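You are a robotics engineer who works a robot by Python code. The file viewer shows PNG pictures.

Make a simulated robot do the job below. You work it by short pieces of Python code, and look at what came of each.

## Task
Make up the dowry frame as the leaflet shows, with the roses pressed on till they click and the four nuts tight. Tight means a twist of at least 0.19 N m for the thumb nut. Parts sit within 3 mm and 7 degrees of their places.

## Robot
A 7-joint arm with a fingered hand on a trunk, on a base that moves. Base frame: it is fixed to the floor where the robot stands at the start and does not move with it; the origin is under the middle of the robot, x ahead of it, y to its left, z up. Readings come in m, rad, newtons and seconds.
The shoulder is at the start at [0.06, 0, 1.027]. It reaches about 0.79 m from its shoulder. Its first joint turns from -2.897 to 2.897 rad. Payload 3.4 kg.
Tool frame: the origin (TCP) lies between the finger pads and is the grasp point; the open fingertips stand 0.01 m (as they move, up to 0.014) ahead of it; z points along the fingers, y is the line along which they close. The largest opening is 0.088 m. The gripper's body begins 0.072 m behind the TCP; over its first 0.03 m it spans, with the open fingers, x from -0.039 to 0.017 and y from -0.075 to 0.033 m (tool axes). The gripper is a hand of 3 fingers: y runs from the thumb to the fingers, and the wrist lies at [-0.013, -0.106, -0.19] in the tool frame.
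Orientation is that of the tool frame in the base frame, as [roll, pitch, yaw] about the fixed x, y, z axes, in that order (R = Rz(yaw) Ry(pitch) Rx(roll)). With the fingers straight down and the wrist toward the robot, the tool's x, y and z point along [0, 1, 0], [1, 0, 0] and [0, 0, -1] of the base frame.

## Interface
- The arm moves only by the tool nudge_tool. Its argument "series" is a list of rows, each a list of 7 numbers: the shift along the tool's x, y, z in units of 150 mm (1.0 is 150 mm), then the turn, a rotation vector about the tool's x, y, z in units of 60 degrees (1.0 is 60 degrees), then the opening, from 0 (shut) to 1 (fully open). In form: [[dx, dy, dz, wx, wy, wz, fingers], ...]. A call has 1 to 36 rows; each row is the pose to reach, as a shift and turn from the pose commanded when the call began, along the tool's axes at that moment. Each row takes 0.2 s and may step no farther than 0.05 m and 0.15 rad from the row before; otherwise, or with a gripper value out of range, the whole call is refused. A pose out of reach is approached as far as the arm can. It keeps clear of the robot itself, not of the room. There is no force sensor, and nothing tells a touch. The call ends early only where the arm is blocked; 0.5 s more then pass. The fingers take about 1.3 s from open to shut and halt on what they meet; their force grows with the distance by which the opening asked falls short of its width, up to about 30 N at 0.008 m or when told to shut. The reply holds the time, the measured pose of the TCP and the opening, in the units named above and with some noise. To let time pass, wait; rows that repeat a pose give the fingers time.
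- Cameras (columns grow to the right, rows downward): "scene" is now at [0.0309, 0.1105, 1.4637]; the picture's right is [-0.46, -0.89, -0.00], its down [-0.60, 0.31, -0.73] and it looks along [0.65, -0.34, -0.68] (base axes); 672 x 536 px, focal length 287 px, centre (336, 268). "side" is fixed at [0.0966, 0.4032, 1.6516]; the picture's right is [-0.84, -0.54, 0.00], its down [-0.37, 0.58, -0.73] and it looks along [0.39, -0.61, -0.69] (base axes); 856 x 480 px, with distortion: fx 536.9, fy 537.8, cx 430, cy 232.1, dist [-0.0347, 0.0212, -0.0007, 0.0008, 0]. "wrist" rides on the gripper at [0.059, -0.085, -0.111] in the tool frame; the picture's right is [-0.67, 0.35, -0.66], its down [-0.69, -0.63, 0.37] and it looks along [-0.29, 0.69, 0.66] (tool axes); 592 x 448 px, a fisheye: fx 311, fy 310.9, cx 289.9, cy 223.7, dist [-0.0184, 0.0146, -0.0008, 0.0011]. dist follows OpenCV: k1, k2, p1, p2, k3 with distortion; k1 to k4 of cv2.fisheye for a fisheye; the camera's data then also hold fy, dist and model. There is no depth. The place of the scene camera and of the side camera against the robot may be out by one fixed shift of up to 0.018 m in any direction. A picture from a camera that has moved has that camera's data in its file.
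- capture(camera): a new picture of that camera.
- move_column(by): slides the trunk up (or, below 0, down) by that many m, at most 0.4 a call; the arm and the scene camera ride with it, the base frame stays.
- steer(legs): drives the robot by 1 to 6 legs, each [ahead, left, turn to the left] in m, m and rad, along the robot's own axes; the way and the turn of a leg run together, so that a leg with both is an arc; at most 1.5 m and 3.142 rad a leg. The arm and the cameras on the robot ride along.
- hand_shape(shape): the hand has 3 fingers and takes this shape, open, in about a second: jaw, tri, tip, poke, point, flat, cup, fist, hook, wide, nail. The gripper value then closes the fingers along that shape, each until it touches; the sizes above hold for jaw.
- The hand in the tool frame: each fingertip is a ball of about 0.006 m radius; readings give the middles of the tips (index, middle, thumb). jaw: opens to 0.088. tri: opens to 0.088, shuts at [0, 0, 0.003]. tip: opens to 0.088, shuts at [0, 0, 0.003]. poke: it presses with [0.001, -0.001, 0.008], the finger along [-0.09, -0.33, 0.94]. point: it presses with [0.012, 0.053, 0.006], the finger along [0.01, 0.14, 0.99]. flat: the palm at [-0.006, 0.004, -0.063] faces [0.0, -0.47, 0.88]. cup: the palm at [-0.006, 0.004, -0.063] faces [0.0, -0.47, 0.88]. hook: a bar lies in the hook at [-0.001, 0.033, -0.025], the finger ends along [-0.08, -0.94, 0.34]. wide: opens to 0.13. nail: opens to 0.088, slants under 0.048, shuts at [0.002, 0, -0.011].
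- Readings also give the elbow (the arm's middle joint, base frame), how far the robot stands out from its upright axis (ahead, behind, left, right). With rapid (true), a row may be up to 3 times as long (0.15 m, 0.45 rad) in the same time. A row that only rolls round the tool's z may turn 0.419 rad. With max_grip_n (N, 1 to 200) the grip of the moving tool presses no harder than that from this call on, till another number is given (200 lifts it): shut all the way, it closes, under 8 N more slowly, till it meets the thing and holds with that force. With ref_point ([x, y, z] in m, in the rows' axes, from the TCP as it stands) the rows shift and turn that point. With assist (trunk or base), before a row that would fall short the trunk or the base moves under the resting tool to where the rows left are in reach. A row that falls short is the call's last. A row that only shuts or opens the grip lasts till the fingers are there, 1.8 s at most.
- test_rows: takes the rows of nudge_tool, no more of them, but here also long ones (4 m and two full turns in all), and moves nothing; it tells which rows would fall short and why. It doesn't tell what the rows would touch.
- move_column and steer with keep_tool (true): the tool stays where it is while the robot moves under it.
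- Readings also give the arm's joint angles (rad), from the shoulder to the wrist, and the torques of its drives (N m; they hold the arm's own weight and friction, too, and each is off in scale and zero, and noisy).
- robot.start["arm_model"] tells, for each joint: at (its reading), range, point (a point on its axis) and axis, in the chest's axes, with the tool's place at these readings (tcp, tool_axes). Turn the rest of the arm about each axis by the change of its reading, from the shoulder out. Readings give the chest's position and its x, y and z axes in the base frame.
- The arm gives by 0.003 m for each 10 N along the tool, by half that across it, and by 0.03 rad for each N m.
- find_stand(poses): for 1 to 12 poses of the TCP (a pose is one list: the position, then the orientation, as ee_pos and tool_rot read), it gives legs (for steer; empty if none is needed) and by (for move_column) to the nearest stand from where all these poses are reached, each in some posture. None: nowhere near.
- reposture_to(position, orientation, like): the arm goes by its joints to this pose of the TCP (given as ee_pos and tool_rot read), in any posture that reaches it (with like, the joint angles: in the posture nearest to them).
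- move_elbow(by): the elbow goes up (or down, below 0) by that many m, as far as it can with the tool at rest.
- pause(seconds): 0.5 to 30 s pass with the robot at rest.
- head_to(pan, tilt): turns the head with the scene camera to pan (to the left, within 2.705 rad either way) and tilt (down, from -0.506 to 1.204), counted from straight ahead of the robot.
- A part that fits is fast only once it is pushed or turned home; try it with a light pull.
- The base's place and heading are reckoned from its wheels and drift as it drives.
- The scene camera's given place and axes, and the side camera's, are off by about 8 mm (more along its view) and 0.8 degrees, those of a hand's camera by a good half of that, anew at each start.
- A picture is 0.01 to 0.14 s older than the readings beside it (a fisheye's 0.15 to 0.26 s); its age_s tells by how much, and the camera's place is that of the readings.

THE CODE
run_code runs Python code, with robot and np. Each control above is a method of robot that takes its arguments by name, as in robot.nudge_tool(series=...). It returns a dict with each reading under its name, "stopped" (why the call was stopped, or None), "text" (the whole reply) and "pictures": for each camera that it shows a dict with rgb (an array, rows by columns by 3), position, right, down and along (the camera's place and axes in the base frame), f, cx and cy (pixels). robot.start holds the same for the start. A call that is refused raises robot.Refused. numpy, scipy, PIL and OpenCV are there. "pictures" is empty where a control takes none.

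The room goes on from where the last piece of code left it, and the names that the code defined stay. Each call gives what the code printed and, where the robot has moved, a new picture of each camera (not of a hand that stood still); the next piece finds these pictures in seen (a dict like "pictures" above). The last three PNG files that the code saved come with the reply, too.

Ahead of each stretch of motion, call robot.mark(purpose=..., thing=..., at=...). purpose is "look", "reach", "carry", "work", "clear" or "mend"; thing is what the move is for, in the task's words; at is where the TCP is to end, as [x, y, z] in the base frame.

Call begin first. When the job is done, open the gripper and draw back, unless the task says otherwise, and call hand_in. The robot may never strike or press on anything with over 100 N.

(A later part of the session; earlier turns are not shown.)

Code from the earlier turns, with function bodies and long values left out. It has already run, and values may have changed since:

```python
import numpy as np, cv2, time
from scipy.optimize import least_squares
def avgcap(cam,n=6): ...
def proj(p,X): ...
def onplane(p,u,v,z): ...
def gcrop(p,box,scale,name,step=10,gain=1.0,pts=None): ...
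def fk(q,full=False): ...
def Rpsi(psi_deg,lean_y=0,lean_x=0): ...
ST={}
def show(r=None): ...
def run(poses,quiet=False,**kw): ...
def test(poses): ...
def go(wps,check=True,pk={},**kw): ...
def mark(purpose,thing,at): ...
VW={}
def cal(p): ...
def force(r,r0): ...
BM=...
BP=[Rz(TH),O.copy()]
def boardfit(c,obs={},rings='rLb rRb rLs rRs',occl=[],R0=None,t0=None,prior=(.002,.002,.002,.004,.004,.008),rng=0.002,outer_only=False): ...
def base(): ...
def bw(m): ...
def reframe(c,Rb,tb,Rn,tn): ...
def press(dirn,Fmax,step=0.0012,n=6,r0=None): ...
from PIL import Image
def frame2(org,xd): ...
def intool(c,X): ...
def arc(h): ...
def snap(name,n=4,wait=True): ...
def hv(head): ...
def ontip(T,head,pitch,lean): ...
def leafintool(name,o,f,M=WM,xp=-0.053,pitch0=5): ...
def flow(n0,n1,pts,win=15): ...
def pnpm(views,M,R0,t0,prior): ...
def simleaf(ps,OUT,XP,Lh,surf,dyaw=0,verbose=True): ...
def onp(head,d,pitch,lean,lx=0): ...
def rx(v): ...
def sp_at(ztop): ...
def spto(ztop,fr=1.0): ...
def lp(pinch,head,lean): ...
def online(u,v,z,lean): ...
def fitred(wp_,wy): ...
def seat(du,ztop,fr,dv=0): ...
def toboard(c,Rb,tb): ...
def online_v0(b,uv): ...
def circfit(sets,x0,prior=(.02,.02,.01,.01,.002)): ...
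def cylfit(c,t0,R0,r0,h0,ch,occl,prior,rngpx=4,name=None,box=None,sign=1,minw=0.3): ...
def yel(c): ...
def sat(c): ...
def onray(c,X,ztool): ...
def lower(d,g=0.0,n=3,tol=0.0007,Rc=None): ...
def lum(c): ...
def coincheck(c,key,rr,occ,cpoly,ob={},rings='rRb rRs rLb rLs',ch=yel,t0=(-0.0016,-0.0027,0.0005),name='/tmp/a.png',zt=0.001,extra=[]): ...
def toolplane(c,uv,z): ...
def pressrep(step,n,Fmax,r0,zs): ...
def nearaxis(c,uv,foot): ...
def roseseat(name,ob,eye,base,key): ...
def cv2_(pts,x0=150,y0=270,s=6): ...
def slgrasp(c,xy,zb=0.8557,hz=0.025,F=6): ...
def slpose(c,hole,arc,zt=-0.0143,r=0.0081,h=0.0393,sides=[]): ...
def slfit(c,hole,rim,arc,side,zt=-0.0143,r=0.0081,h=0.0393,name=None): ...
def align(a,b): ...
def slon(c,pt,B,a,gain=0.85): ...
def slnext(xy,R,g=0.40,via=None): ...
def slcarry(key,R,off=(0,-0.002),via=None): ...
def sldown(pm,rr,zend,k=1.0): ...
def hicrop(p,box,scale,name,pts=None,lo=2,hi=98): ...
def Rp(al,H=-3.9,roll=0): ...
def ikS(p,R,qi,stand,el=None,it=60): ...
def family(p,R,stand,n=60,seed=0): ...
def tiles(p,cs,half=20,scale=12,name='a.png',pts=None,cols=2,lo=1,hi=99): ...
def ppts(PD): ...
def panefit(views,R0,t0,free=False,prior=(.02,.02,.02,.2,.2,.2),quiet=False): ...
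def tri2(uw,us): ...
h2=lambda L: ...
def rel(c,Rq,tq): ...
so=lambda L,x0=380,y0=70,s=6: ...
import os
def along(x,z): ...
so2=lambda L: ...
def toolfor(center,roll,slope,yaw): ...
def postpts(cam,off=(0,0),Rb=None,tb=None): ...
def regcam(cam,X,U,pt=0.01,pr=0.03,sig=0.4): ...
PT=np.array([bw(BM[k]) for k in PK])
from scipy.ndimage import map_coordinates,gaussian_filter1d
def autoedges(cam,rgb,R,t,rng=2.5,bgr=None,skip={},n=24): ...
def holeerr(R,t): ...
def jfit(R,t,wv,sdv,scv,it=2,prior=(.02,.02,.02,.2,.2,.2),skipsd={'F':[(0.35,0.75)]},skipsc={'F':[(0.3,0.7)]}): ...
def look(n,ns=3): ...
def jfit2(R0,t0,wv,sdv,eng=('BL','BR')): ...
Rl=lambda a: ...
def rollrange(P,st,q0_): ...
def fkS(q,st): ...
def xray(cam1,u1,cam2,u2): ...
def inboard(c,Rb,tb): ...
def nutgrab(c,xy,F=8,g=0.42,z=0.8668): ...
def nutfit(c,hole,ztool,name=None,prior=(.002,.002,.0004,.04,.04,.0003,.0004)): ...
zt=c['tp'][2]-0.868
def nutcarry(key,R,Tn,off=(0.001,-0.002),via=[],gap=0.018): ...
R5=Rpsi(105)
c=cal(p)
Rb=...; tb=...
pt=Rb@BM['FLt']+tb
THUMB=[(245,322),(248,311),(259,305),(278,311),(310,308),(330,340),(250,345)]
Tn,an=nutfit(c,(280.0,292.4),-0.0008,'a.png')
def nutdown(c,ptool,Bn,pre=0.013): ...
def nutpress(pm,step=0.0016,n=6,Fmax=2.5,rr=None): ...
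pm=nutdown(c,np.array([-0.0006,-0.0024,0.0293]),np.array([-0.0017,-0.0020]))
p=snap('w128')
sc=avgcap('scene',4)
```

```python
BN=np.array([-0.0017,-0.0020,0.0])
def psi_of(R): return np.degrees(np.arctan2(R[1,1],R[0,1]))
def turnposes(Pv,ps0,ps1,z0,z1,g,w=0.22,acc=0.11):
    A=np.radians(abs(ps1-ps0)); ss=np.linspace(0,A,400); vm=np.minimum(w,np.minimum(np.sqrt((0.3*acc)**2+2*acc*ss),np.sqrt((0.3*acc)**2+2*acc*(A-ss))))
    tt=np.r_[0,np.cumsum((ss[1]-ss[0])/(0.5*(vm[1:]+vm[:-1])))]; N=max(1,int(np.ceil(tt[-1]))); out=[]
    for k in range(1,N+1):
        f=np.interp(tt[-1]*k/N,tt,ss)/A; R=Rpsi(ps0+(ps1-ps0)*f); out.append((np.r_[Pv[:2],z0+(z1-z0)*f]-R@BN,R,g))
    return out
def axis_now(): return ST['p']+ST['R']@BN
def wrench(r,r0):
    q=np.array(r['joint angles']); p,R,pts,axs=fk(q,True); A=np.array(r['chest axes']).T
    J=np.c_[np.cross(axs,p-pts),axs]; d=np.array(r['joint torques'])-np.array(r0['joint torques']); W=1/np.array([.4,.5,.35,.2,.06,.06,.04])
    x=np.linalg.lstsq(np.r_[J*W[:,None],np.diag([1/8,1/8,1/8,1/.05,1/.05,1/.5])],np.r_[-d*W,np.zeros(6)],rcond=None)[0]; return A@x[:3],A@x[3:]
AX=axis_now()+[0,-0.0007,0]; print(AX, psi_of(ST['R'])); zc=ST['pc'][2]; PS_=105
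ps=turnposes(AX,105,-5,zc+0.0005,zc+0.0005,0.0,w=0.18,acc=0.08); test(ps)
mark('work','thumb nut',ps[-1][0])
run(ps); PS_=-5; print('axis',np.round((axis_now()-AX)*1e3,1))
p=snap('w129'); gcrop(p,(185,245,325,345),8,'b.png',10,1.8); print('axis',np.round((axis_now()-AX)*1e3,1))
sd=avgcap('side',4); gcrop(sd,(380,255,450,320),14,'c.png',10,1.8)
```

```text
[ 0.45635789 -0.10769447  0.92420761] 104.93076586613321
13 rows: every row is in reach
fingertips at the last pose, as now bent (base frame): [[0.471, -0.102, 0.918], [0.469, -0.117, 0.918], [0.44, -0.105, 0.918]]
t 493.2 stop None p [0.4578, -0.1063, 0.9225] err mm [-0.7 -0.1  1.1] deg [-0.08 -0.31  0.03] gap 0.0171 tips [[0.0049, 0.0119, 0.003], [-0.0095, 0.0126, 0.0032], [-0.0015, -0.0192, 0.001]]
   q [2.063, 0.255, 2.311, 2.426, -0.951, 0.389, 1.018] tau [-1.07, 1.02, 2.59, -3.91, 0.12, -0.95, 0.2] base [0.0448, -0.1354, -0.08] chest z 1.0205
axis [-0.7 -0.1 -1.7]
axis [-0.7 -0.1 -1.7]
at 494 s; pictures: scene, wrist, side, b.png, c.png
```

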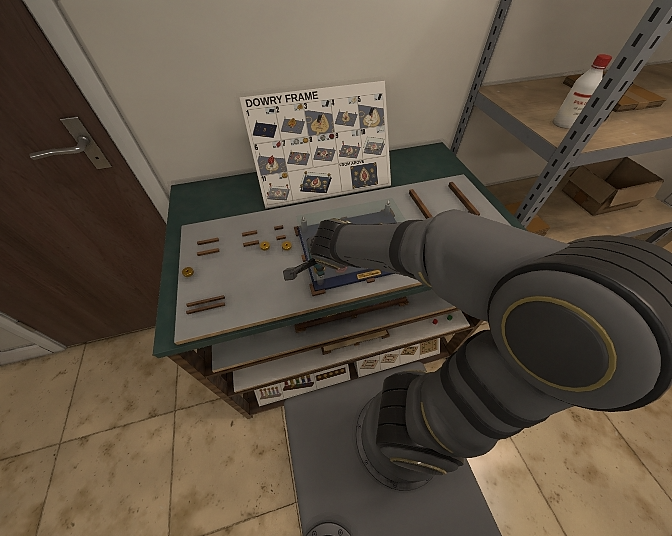

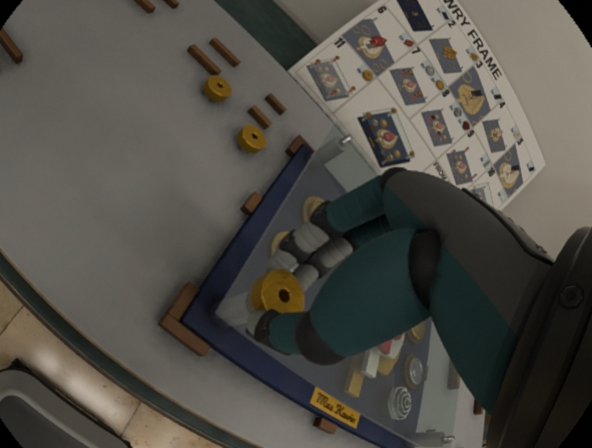

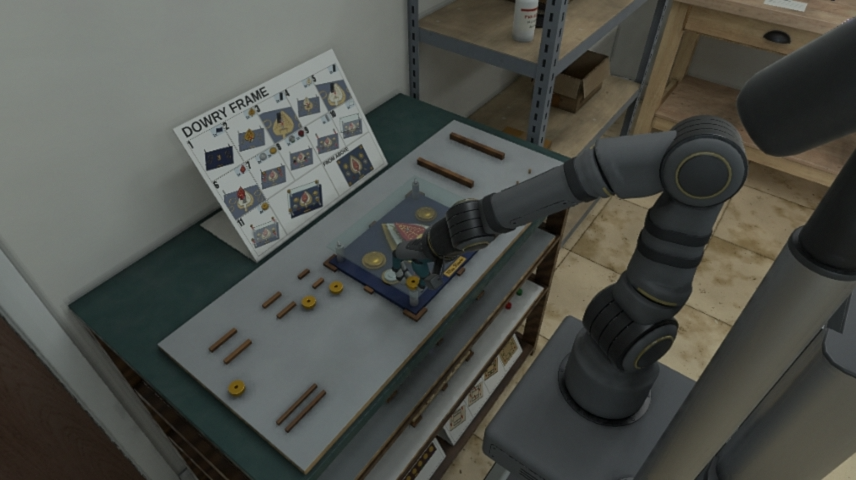

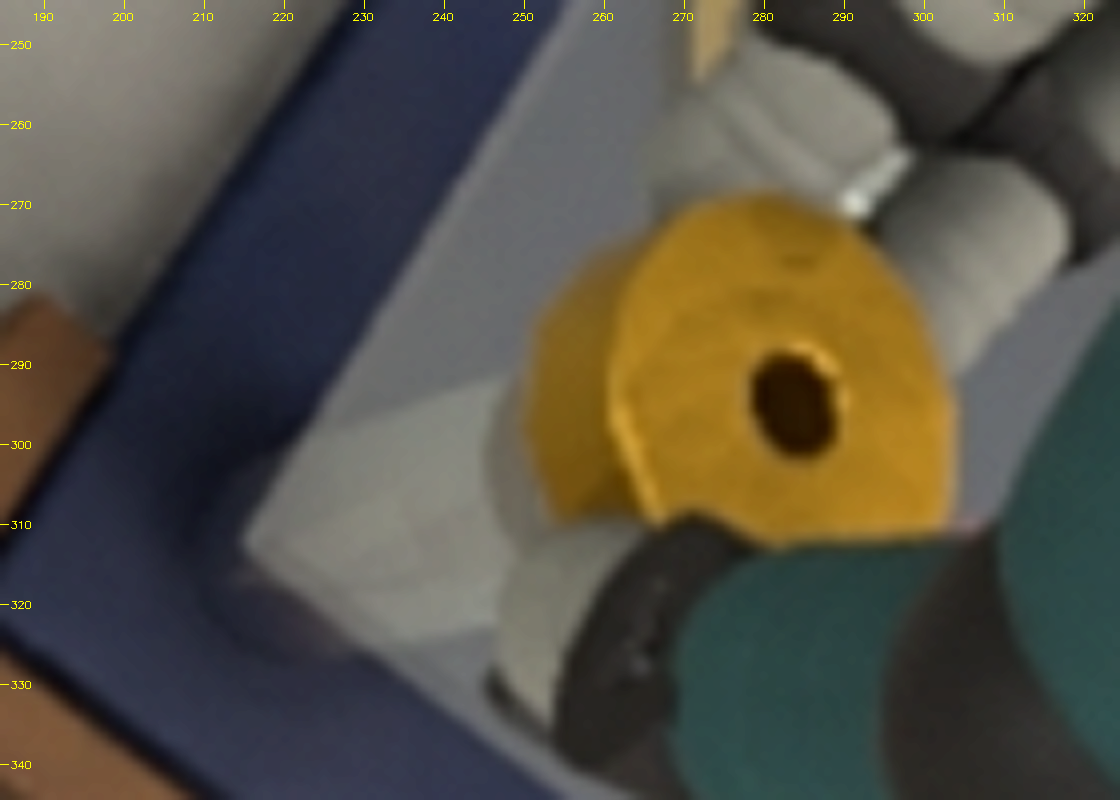

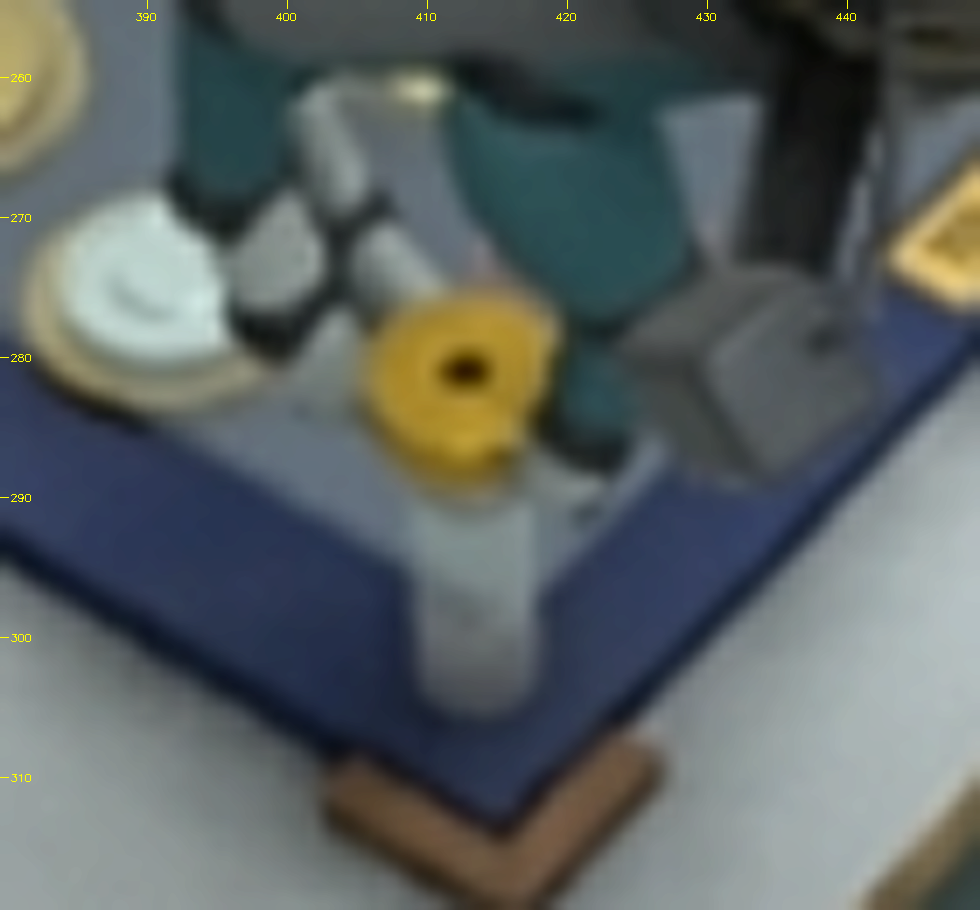

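```python
AX=AX+[-0.0003,0.0003,0]; zc=ST['pc'][2]
ps=turnposes(AX,-5,-130,zc,zc-0.0006,0.0,w=0.2,acc=0.09); ok=test(ps)
mark('work','thumb nut',ps[-1][0])
if ok:
    run(ps); PS_=-130
    p=snap('w130'); gcrop(p,(185,245,325,345),8,'b.png',10,1.8); print('axis',np.round((axis_now()-AX)*1e3,1))
    sd=avgcap('side',4); gcrop(sd,(380,255,450,320),14,'c.png',10,1.8)
```

```text
13 rows: every row is in reach
fingertips at the last pose, as now bent (base frame): [[0.452, -0.122, 0.918], [0.441, -0.114, 0.918], [0.467, -0.095, 0.919]]
t 496.8 stop None p [0.4553, -0.1087, 0.9226] err mm [-0.8  1.3  1.8] deg [-0.3  -0.12  0.06] gap 0.0179 tips [[0.0054, 0.013, 0.003], [-0.0099, 0.0131, 0.0032], [0.0012, -0.0166, 0.0019]]
   q [2.058, -0.667, 2.175, 1.651, 0.061, 1.539, 2.276] tau [-0.67, 7.1, -2.02, -3.13, 0.45, 0.18, -0.02] base [0.0448, -0.1353, -0.08] chest z 1.0209
axis [-0.8  1.3 -1.6]
at 497 s; pictures: scene, wrist, side, b.png, c.png
```

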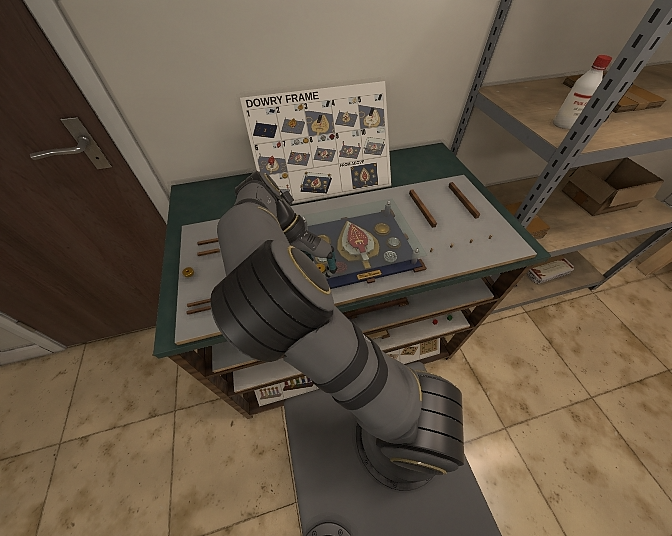

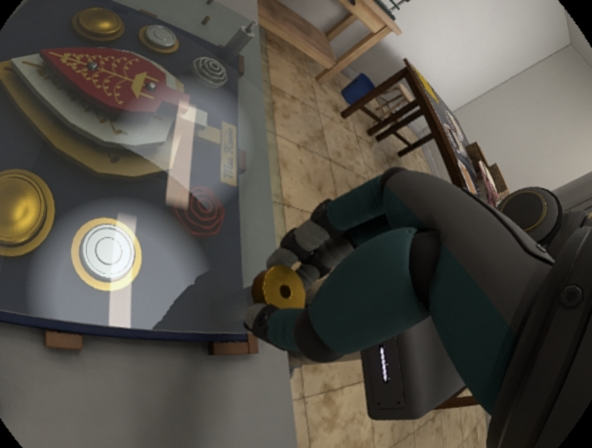

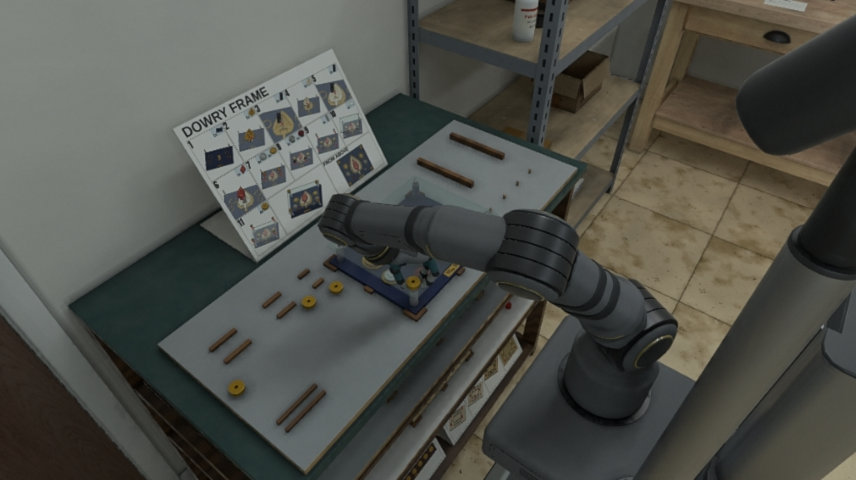

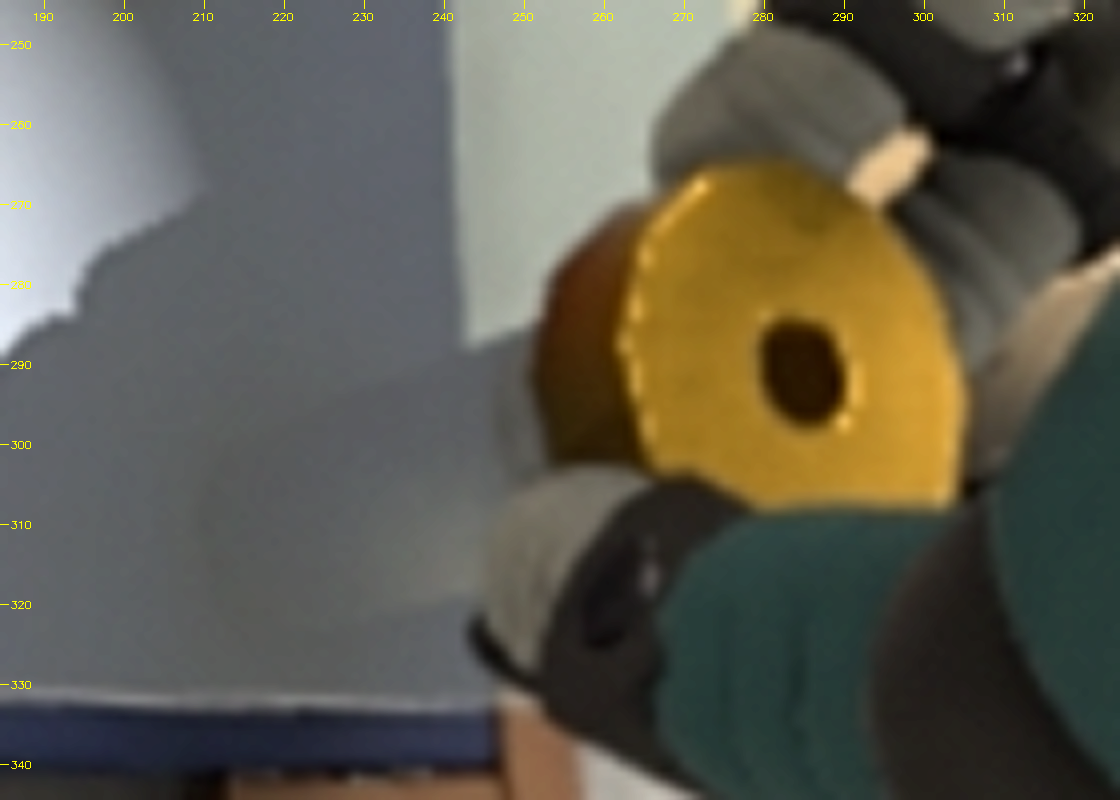

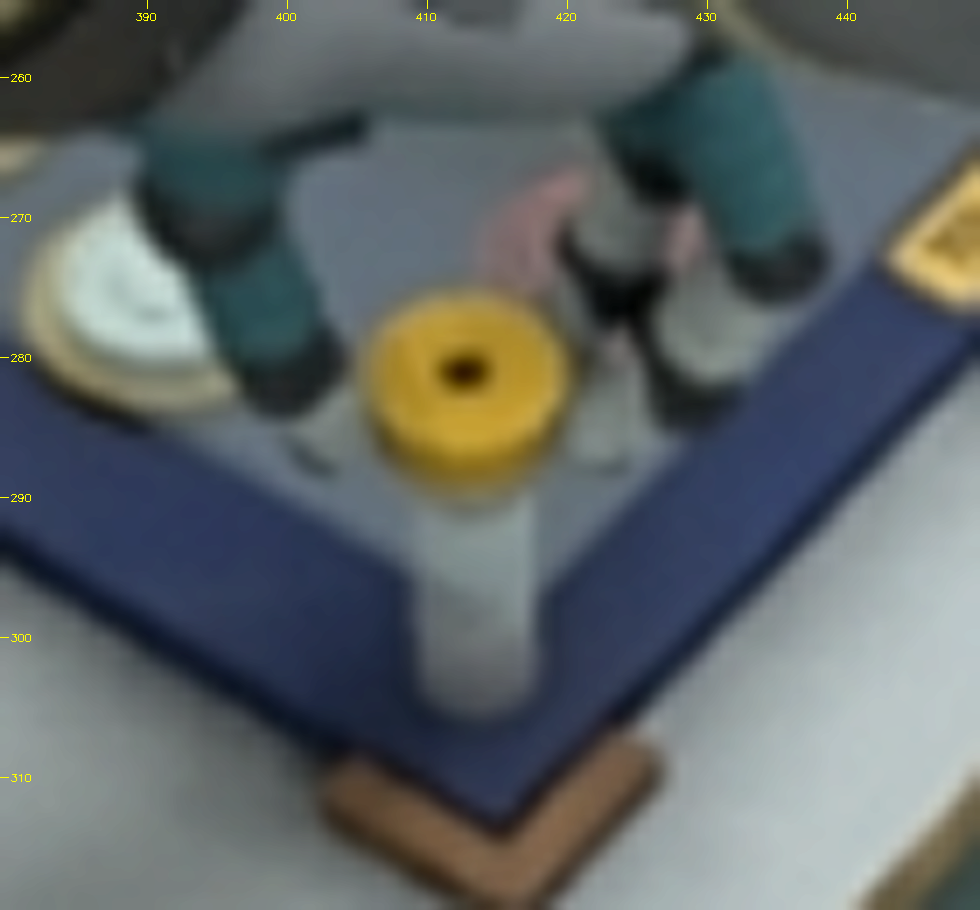

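```python
def nutspot(sd,uv,half=5):
    """sub-pixel middle of the nut's gold blob and of its dark hole, and a board reference"""
    F=sd['f32']; u,v=int(round(uv[0])),int(round(uv[1])); L=F[v-3:v+4,u-3:u+4].sum(2); w=np.clip(np.percentile(L,60)-L-0.15*(np.percentile(L,60)-L.min()),0,None); Y,X=np.mgrid[v-3:v+4,u-3:u+4]
    return np.array([(w*X).sum(),(w*Y).sum()])/w.sum()
VW['sd130']=avgcap('side',8); print(nutspot(VW['sd130'],(412.6,281)))
rr=ST['r']; z0=ST['p'][2]; mark('work','thumb nut',ST['p'])
run([(ST['pc']+[0,0,0.0025],ST['Rc'],0.0),(ST['pc']+[0,0,0.0045],ST['Rc'],0.0)],quiet=True); print('rise',(ST['p'][2]-z0)*1e3,np.round(force(ST['r'],rr),1))
p=snap('w131'); gcrop(p,(185,245,325,345),8,'b.png',10,1.8); print('rise',(ST['p'][2]-z0)*1e3,np.round(force(ST['r'],rr),1))
VW['sd131']=avgcap('side',8); print(nutspot(VW['sd131'],(412.6,281))); gcrop(VW['sd131'],(380,255,450,320),14,'c.png',10,1.8)
```

```text
[412.72140449 281.06005231]
rise 0.500000000000056 [ 1.3 -0.  -9.8]
rise 0.500000000000056 [  1.6  -0.6 -10.3]
[412.68698558 281.26305952]
at 499 s; pictures: scene, wrist, side, b.png, c.png
```

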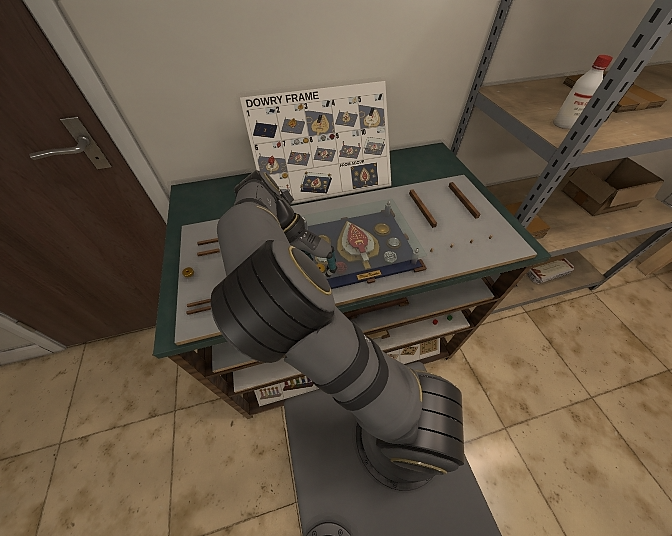

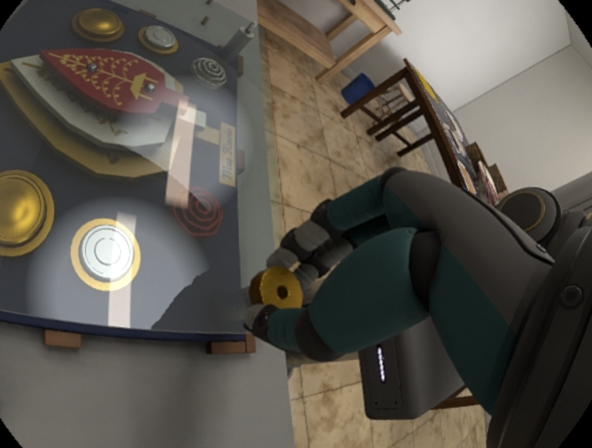

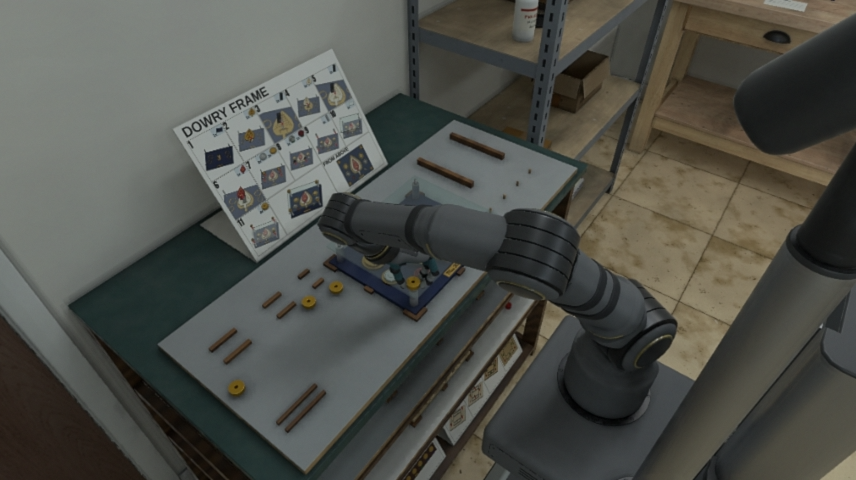

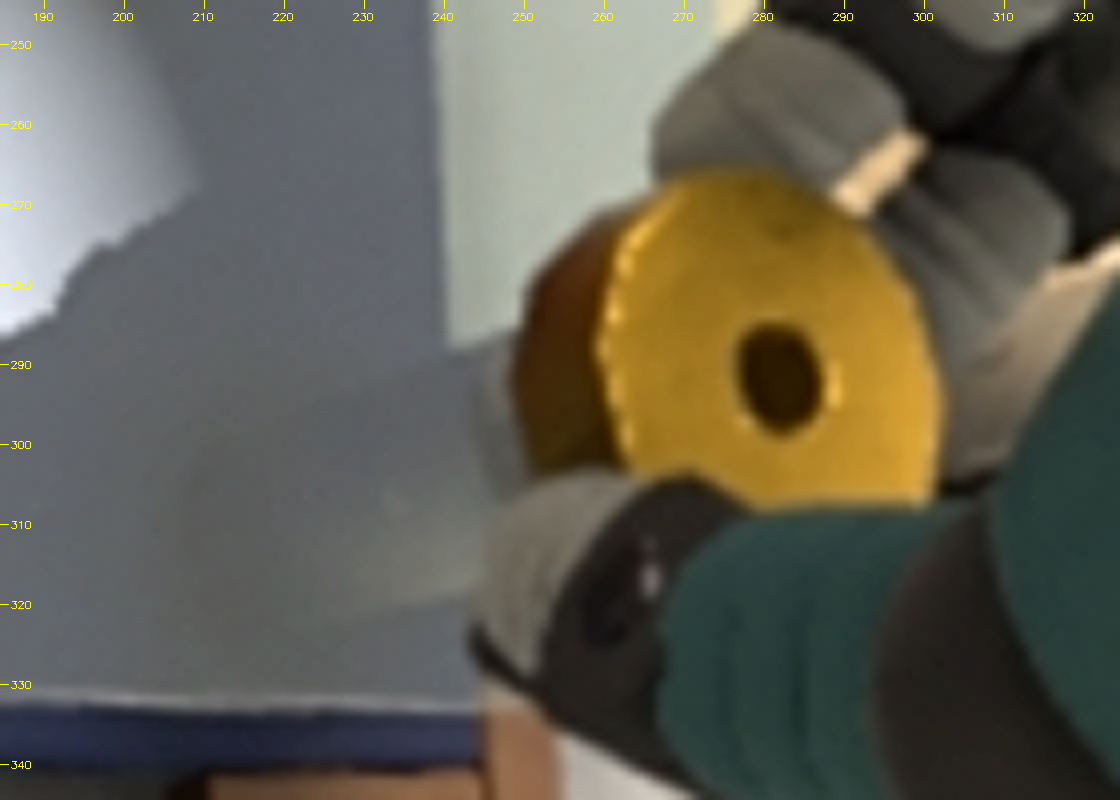

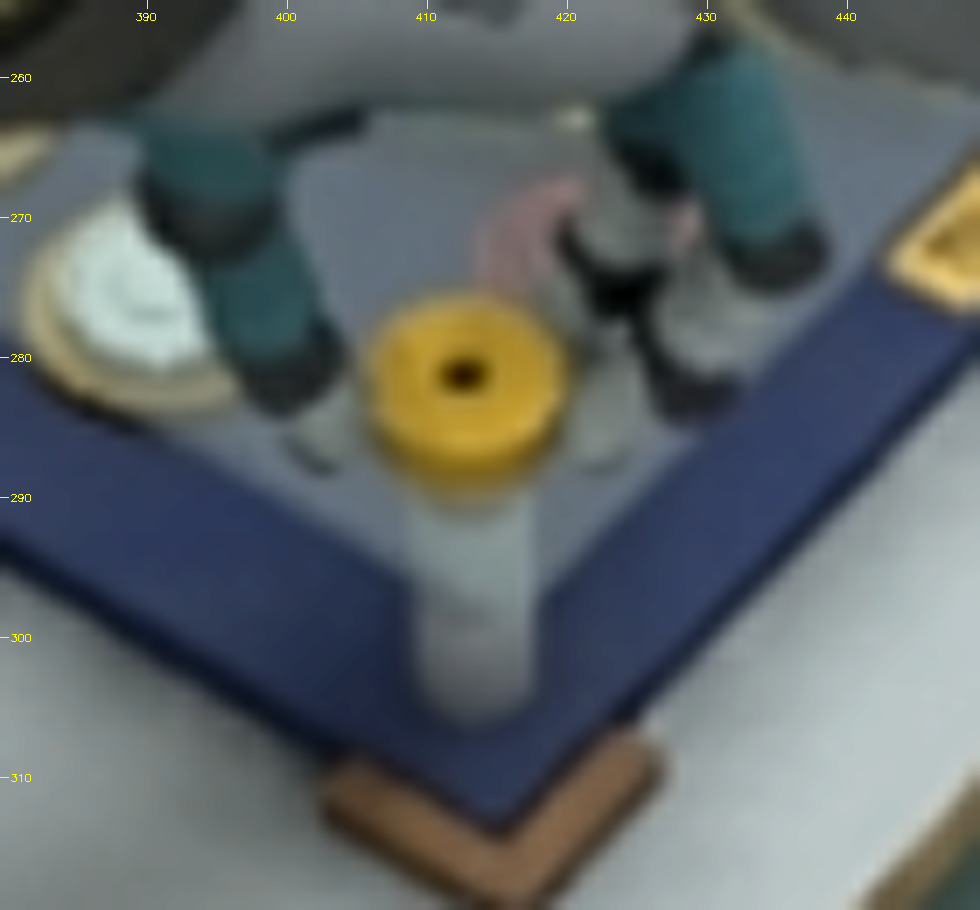

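```python
c=cal(VW['w131']); Th=toolplane(c,(282.0,292.0),-0.0015); Th=intool(c,Th) if np.linalg.norm(Th)>0.2 else Th; print(np.round(Th*1e3,1))
AX=ST['p']+ST['R']@np.r_[Th[:2],0]; print(AX)
TH_=np.array([0,-0.05,0.001])
def orbit(AX,R,a0,laps,zt,rad=0.0175,n=12):
    out=[]
    for k in range(1,int(round(laps*n))+1):
        a=np.radians(a0-360*k/n); out.append((np.r_[AX[:2]+rad*np.array([np.cos(a),np.sin(a)]),zt]-R@TH_,R,1.0))
    return out
Rk=Rpsi(PS_); a0=PS_+180; zt_=0.9193
mark('work','thumb nut',AX)
run([(np.r_[ST['p'][:2],zt_+0.001],Rk,0.5),(np.r_[ST['p'][:2],zt_+0.001],Rk,1.0)],quiet=True); print(ST['r']['fingertips'],ST['p'])
ent=[(np.r_[AX[:2]+r_*hv(a0+da)[:2],zt_]-Rk@TH_,Rk,1.0) for r_,da in ((0.044,0),(0.034,0),(0.025,-5),(0.020,-18))]
ps=ent+orbit(AX,Rk,a0-18,2,zt_); run(ps); AO=a0-18
print('thumb r',np.linalg.norm((ST['p']+ST['R']@np.array(ST['r']['fingertips'][2])-AX)[:2]))
p=snap('w132'); gcrop(p,(150,270,330,420),6,'b.png',10,1.8)
VW['sd132']=avgcap('side',8); print(nutspot(VW['sd132'],(412.6,282))); gcrop(VW['sd132'],(380,255,450,320),14,'c.png',10,1.8)
```

```text
[-2.  -1.4 -1.5]
[ 0.45452501 -0.10776613  0.92309718]
[[0.0053, 0.0488, 0.0017], [-0.01, 0.0494, 0.0031], [0.0001, -0.0492, 0.0009]] [ 0.4535 -0.1096  0.9202]
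t 507.6 stop None p [0.4387, -0.1357, 0.9196] err mm [ 1.5  1.1 -0.7] deg [-0.01 -0.07  0.18] gap 0.0796 tips [[0.0053, 0.0488, 0.0017], [-0.01, 0.0494, 0.0031], [0.002, -0.051, 0.0007]]
   q [2.025, -0.597, 2.122, 1.775, 0.014, 1.471, 2.253] tau [0.18, 6.89, -3.36, -3.03, -0.55, 0.34, 0.08] base [0.0448, -0.1353, -0.08] chest z 1.0215
thumb r 0.020895801896677887
[413.36067131 281.32707598]
at 516 s; pictures: scene, wrist, side, b.png, c.png
```

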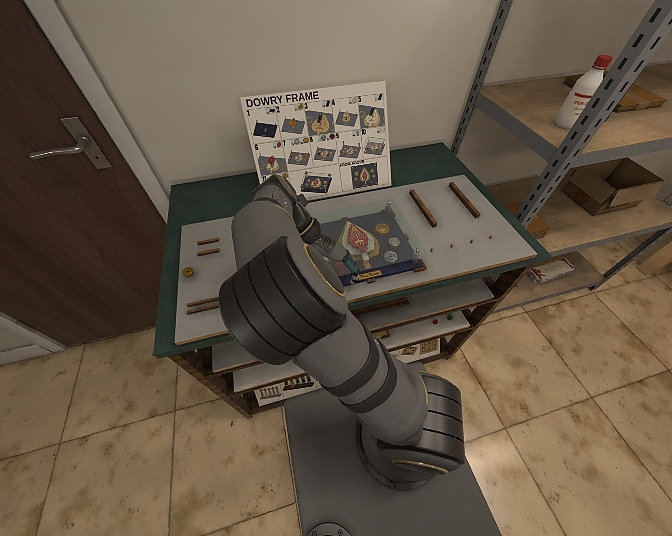

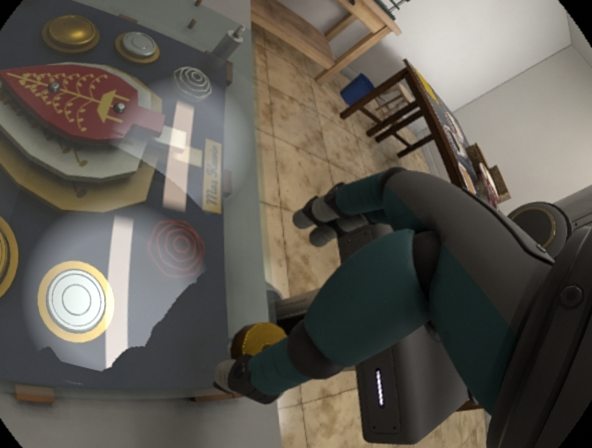

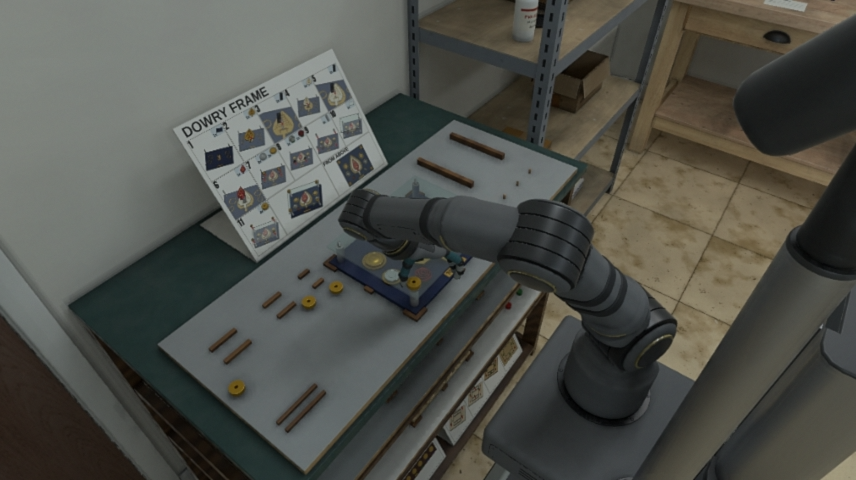

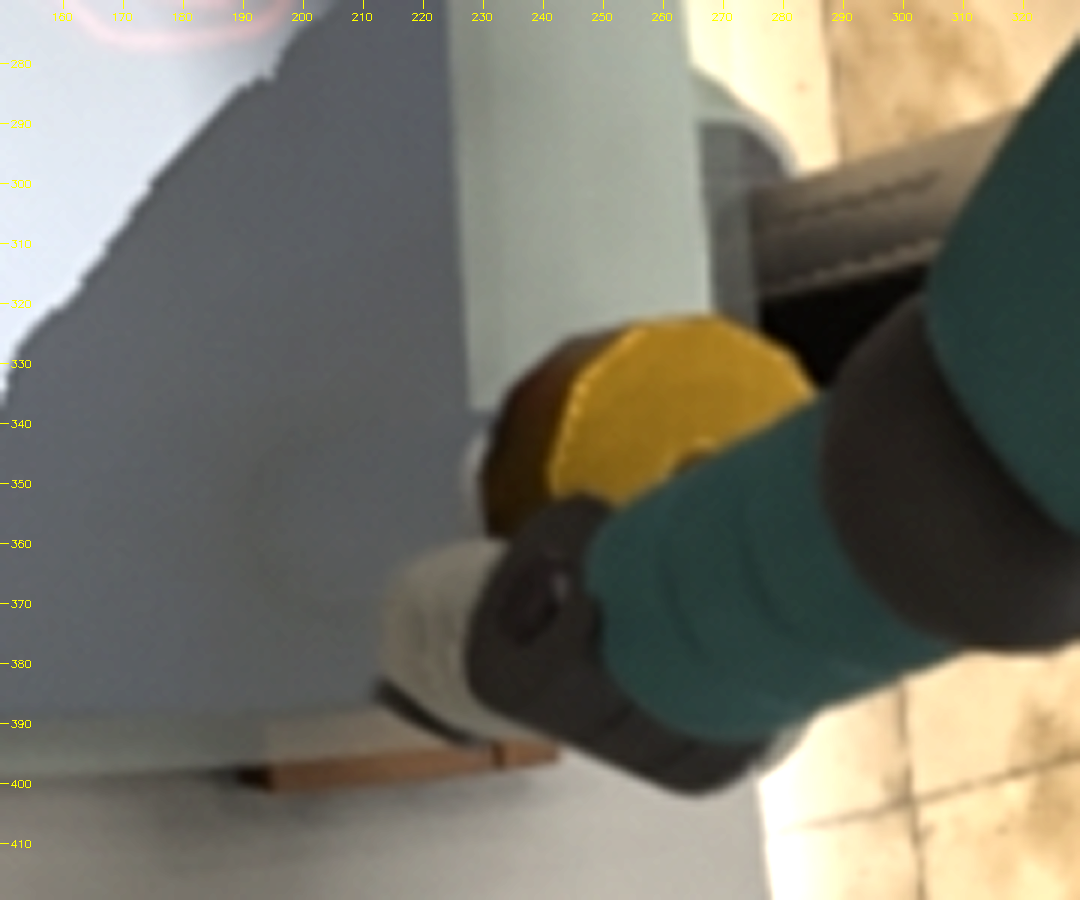

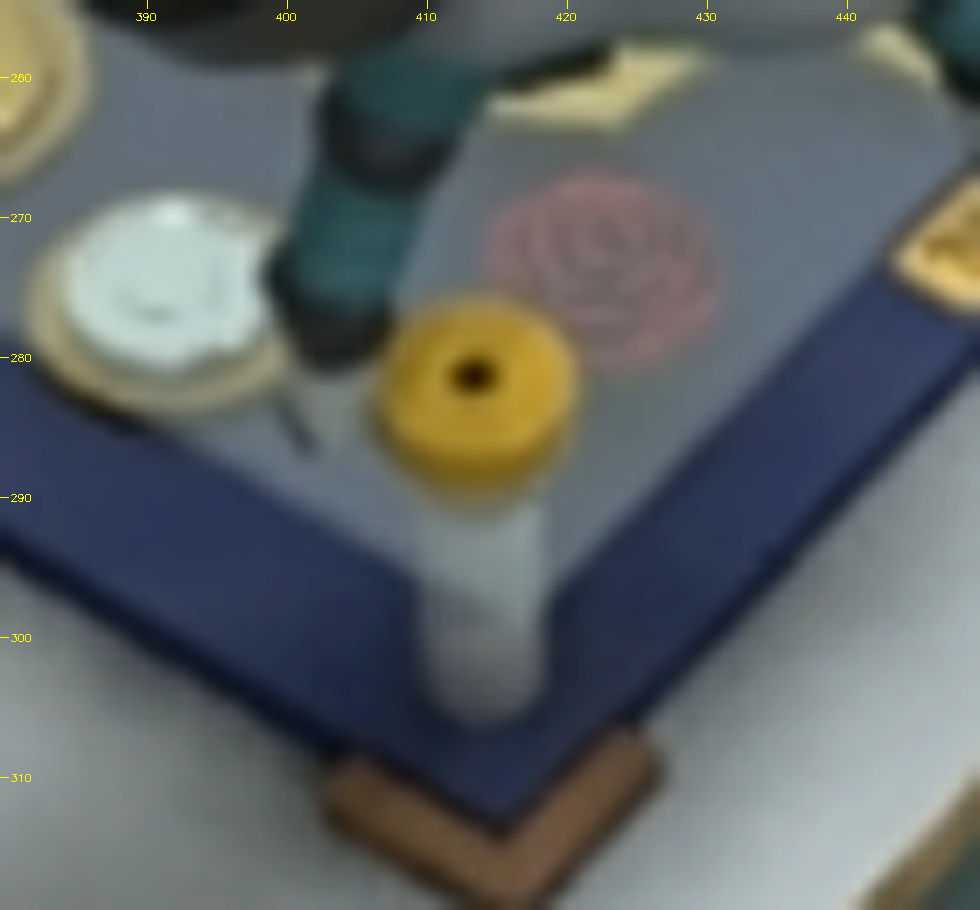

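```python
def shift(n0,n1,box):
    x0,y0,x1,y1=box; A=VW[n0]['f32'][y0:y1,x0:x1].astype(float); B=VW[n1]['f32'].astype(float); Y,X=np.mgrid[y0:y1,x0:x1]
    def res(x): 
        W=np.stack([map_coordinates(B[...,k],[Y+x[1],X+x[0]],order=3,mode='nearest') for k in range(3)],-1) if False else np.stack([map_coordinates(B[y0-6:y1+6,x0-6:x1+6,k],[Y-y0+6+x[1],X-x0+6+x[0]],order=3) for k in range(3)],-1)
        return (W*x[2]+x[3]-A).ravel()
    return least_squares(res,[0.01,0.01,1,0],loss='soft_l1',f_scale=4).x[:2]
for n in ('sd131','sd132'):
    print(n,'nut',np.round(shift('sd130',n,(409,277,418,290)),2),'sleeve foot',np.round(shift('sd130',n,(407,298,421,309)),2),'coin',np.round(shift('sd130',n,(380,268,392,285)),2),'plate',np.round(shift('sd130',n,(442,268,452,279)),2))
ims=[]
for n,b in (('w130',(250,260,310,320)),('w131',(248,260,308,320)),('w132',(228,315,288,375))):
    hicrop(VW[n],b,7,'_u.png',lo=45,hi=99); ims.append(Image.open('_u.png').copy())
im=Image.new('RGB',(1260,420))
for i,t in enumerate(ims): im.paste(t,(420*i,0))
os.remove('_u.png'); im.save('a.png')
c=cal(VW['w132']); print(ST['r']['t'])
```

```text
sd131 nut [-0.05  0.2 ] sleeve foot [-0.02  0.07] coin [0.17 0.21] plate [-0.02  0.23]
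sd132 nut [0.63 0.28] sleeve foot [0.42 0.33] coin [0.37 0.27] plate [0.38 0.27]
508.5
at 516 s; pictures: a.png
```

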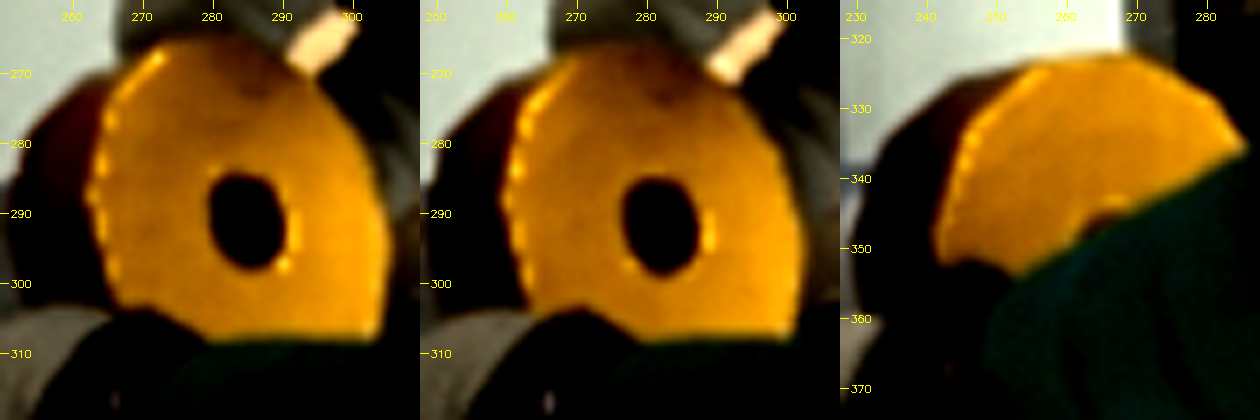

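```python
THO=[(210,370),(218,360),(234,358),(242,350),(252,352),(290,332),(330,380),(260,405),(215,392)]
T=onplane(c,266.5,351,0.9246); t,R,r,h=cylfit(c,T,np.eye(3),0.0124,0.0092,yel(c),[THO],[.003,.003,.0004,1e-4,1e-4,.0001,.0002],3,'a.png',box=(200,305,310,405))
print('nut in tool',np.round(intool(c,t)*1e3,1),'AX',AX,'thumb',ST['r']['fingertips'][2], np.round(proj(c,c['tR']@np.array(ST['r']['fingertips'][2])+c['tp']),1))
print(np.round(wrench(ST['r'],rr)[0],1), ST['r']['joint torques'], rr['joint torques'])
```

```text
cyl [ 0.4524 -0.1071  0.9247] tilt [0. 0.] r,h [12.5  9.3] n 36 med px 0.25
nut in tool [ -7.5 -31.1  -4.5] AX [ 0.45452501 -0.10776613  0.92309718] thumb [0.0022, -0.0479, 0.0006] [227.2 373.7]
[ 2.1  2.5 -6.1] [0.39, 6.95, -3.25, -3.09, -0.66, 0.89, -0.01] [-0.67, 7.6, -1.8, -2.82, 0.36, 0.09, -0.07]
at 516 s; pictures: a.png
```

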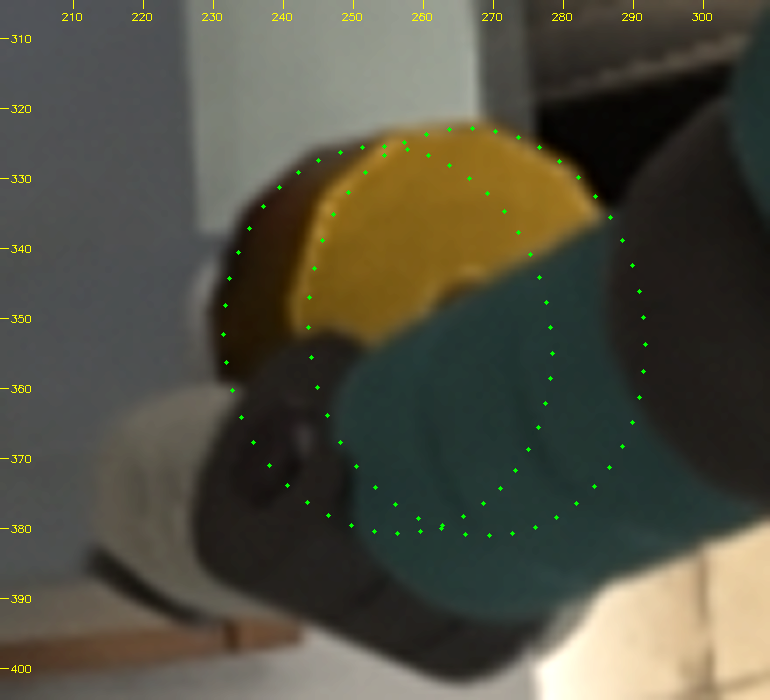

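```python
AX=np.array([0.4552,-0.1080,0]); GO=0.42; ZT=0.9212
mark('work','thumb nut',np.r_[AX[:2],ZT])
Rk=Rpsi(-130); pc_=np.r_[AX[:2],ZT]-Rk@BN; p0=ST['pc'].copy()
ps=[(p0+(pc_-p0)*f,Rk,g) for f,g in ((0.25,1.0),(0.65,0.95),(0.95,0.8))]
back=turnposes(AX,-130,140,ZT,ZT,GO,w=0.33,acc=0.13); back=[(p_,R_,max(GO,0.72-0.08*i)) for i,(p_,R_,_) in enumerate(back)]
if test(ps+back): run(ps+back)
print('axis',np.round((axis_now()-np.r_[AX[:2],ZT])*1e3,1))
p=snap('w133',n=2); gcrop(p,(185,245,325,345),8,'b.png',10,1.8)
```

```text
20 rows: every row is in reach
fingertips at the last pose, as now bent (base frame): [[0.411, -0.081, 0.919], [0.421, -0.069, 0.918], [0.488, -0.138, 0.92]]
t 522.2 stop None p [0.4532, -0.1079, 0.921] err mm [ 0.6  0.1 -0.2] deg [ 0.2  -0.21 -0.12] gap 0.0361 tips [[0.0049, 0.0242, 0.0031], [-0.0091, 0.0251, 0.003], [0.0003, -0.0258, 0.0029]]
   q [0.873, 1.426, 1.71, 1.59, -0.77, 1.805, -1.662] tau [-0.4, -9.9, 6.27, -0.68, 0.45, 0.06, -0.01] base [0.0448, -0.1353, -0.08] chest z 1.0222
axis [ 0.6  0.1 -0.2]
at 523 s; pictures: scene, wrist, side, b.png
```

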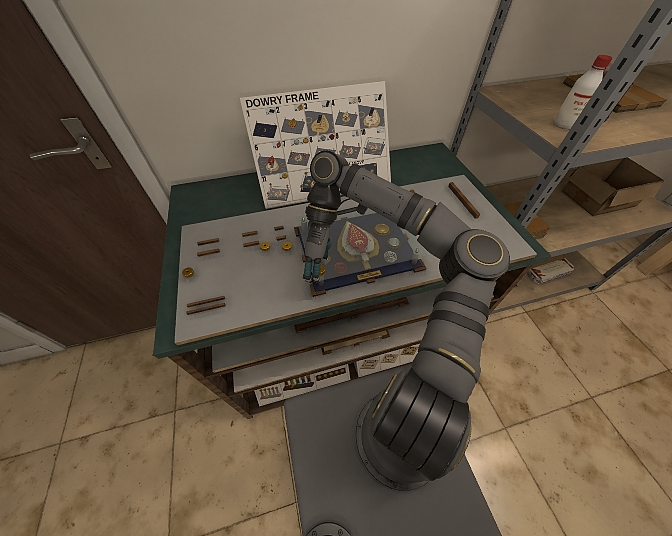

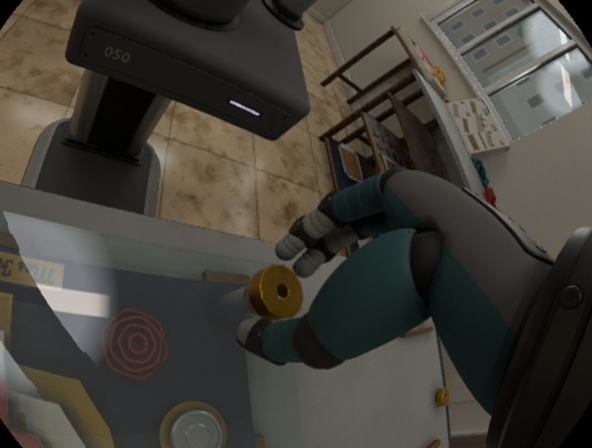

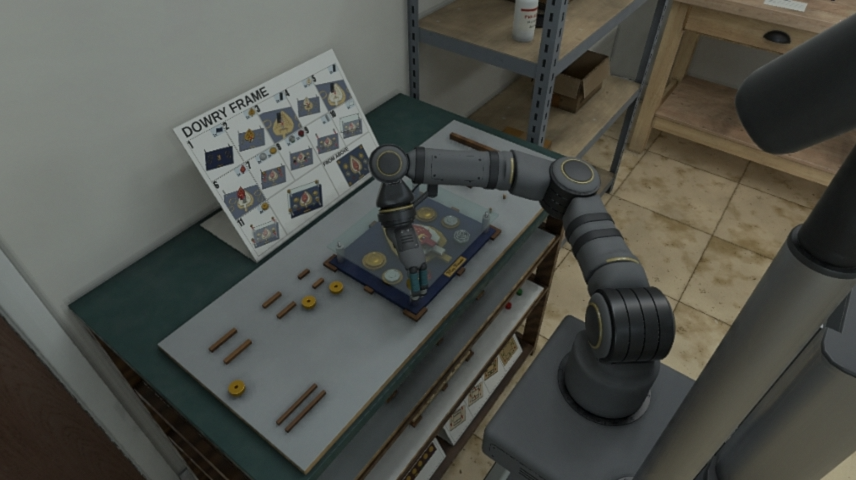

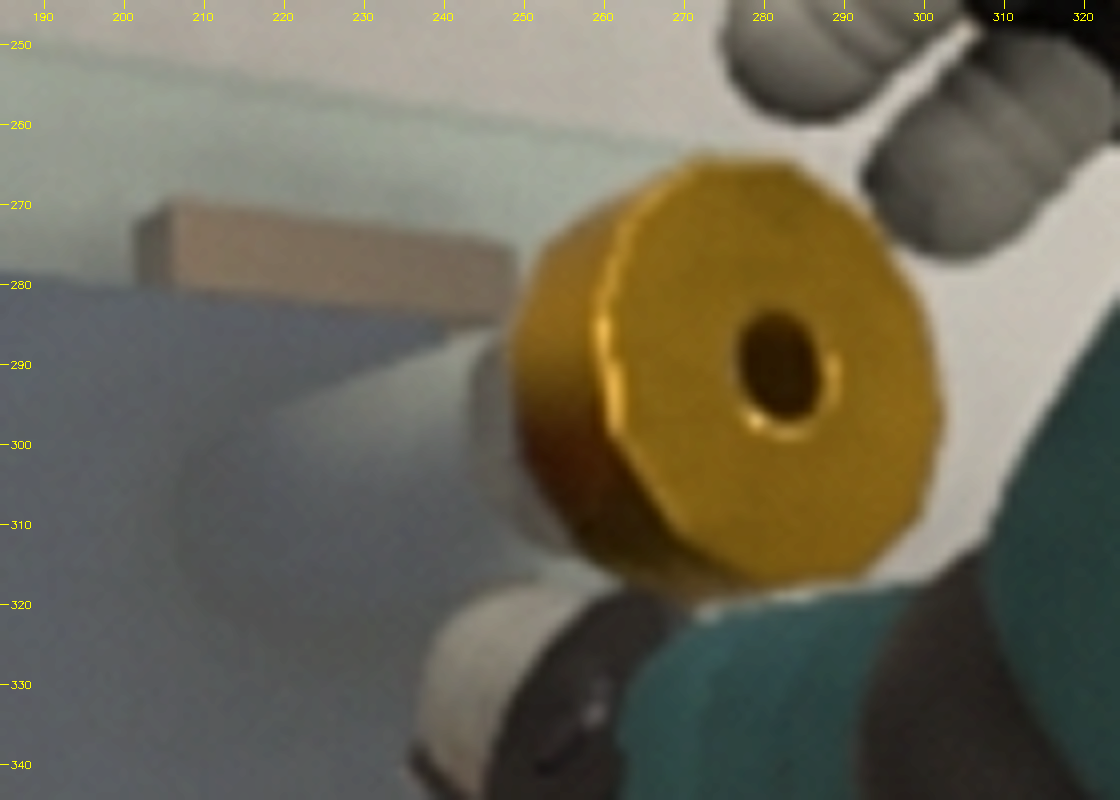

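```python
import inspect
print(ST.keys())
show()
```

```text
dict_keys(['r', 'p', 'R', 'q', 'pc', 'Rc', 'g'])
t 522.7 stop None p [0.4534, -0.1081, 0.921] err mm [ 0.8 -0.1 -0.2] deg [ 0.12 -0.3  -0.23] gap 0.0361 tips [[0.0049, 0.0242, 0.0031], [-0.0091, 0.0251, 0.003], [0.0003, -0.0258, 0.0029]]
   q [0.873, 1.424, 1.71, 1.59, -0.771, 1.803, -1.66] tau [0.0, -9.6, 6.57, -0.37, 0.41, 0.05, 0.07] base [0.0448, -0.1353, -0.08] chest z 1.0222
at 523 s; pictures: none, as the robot has not moved
```

```python
print(robot.start['arm_model'])
from PIL import Image
Image.fromarray(VW['w133']['rgb']).resize((1184,896),Image.BICUBIC).save('a.png')
```

```text
{'at': [0.26232, -0.32603, -0.96796, 1.60989, 0.33842, 1.4954, -1.22278], 'range': [[-2.86234, 2.86234], [-1.46608, 2.05949], [-2.56563, 2.56563], [0.03491, 2.56563], [-2.86234, 2.86234], [-2.00713, 2.00713], [-3.00197, 3.00197]], 'point': [[0.0609, -0.0001, -0.1532], [0.061, -0.0002, 0.0003], [0.0369, 0.0063, 0.0743], [-0.0088, -0.0106, 0.2532], [0.0125, -0.1022, 0.3002], [0.0795, -0.3002, 0.3307], [0.1216, -0.3002, 0.2747]], 'axis': [[-0.001, 0.0002, -1.0], [0.2593, 0.9658, -0.0001], [-0.3084, 0.0829, 0.9476], [0.9009, 0.3452, 0.263], [0.3171, -0.9374, 0.1441], [0.7514, 0.341, 0.5649], [0.6009, 0.0, -0.7993]], 'slides': [False, False, False, False, False, False, False], 'tcp': [0.1852, -0.2875, 0.1407], 'tool_axes': [[0.0001, 1.0, 0.0001], [1.0, -0.0001, -0.0012], [-0.0012, 0.0001, -1.0]]}
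at 523 s; pictures: a.png
```

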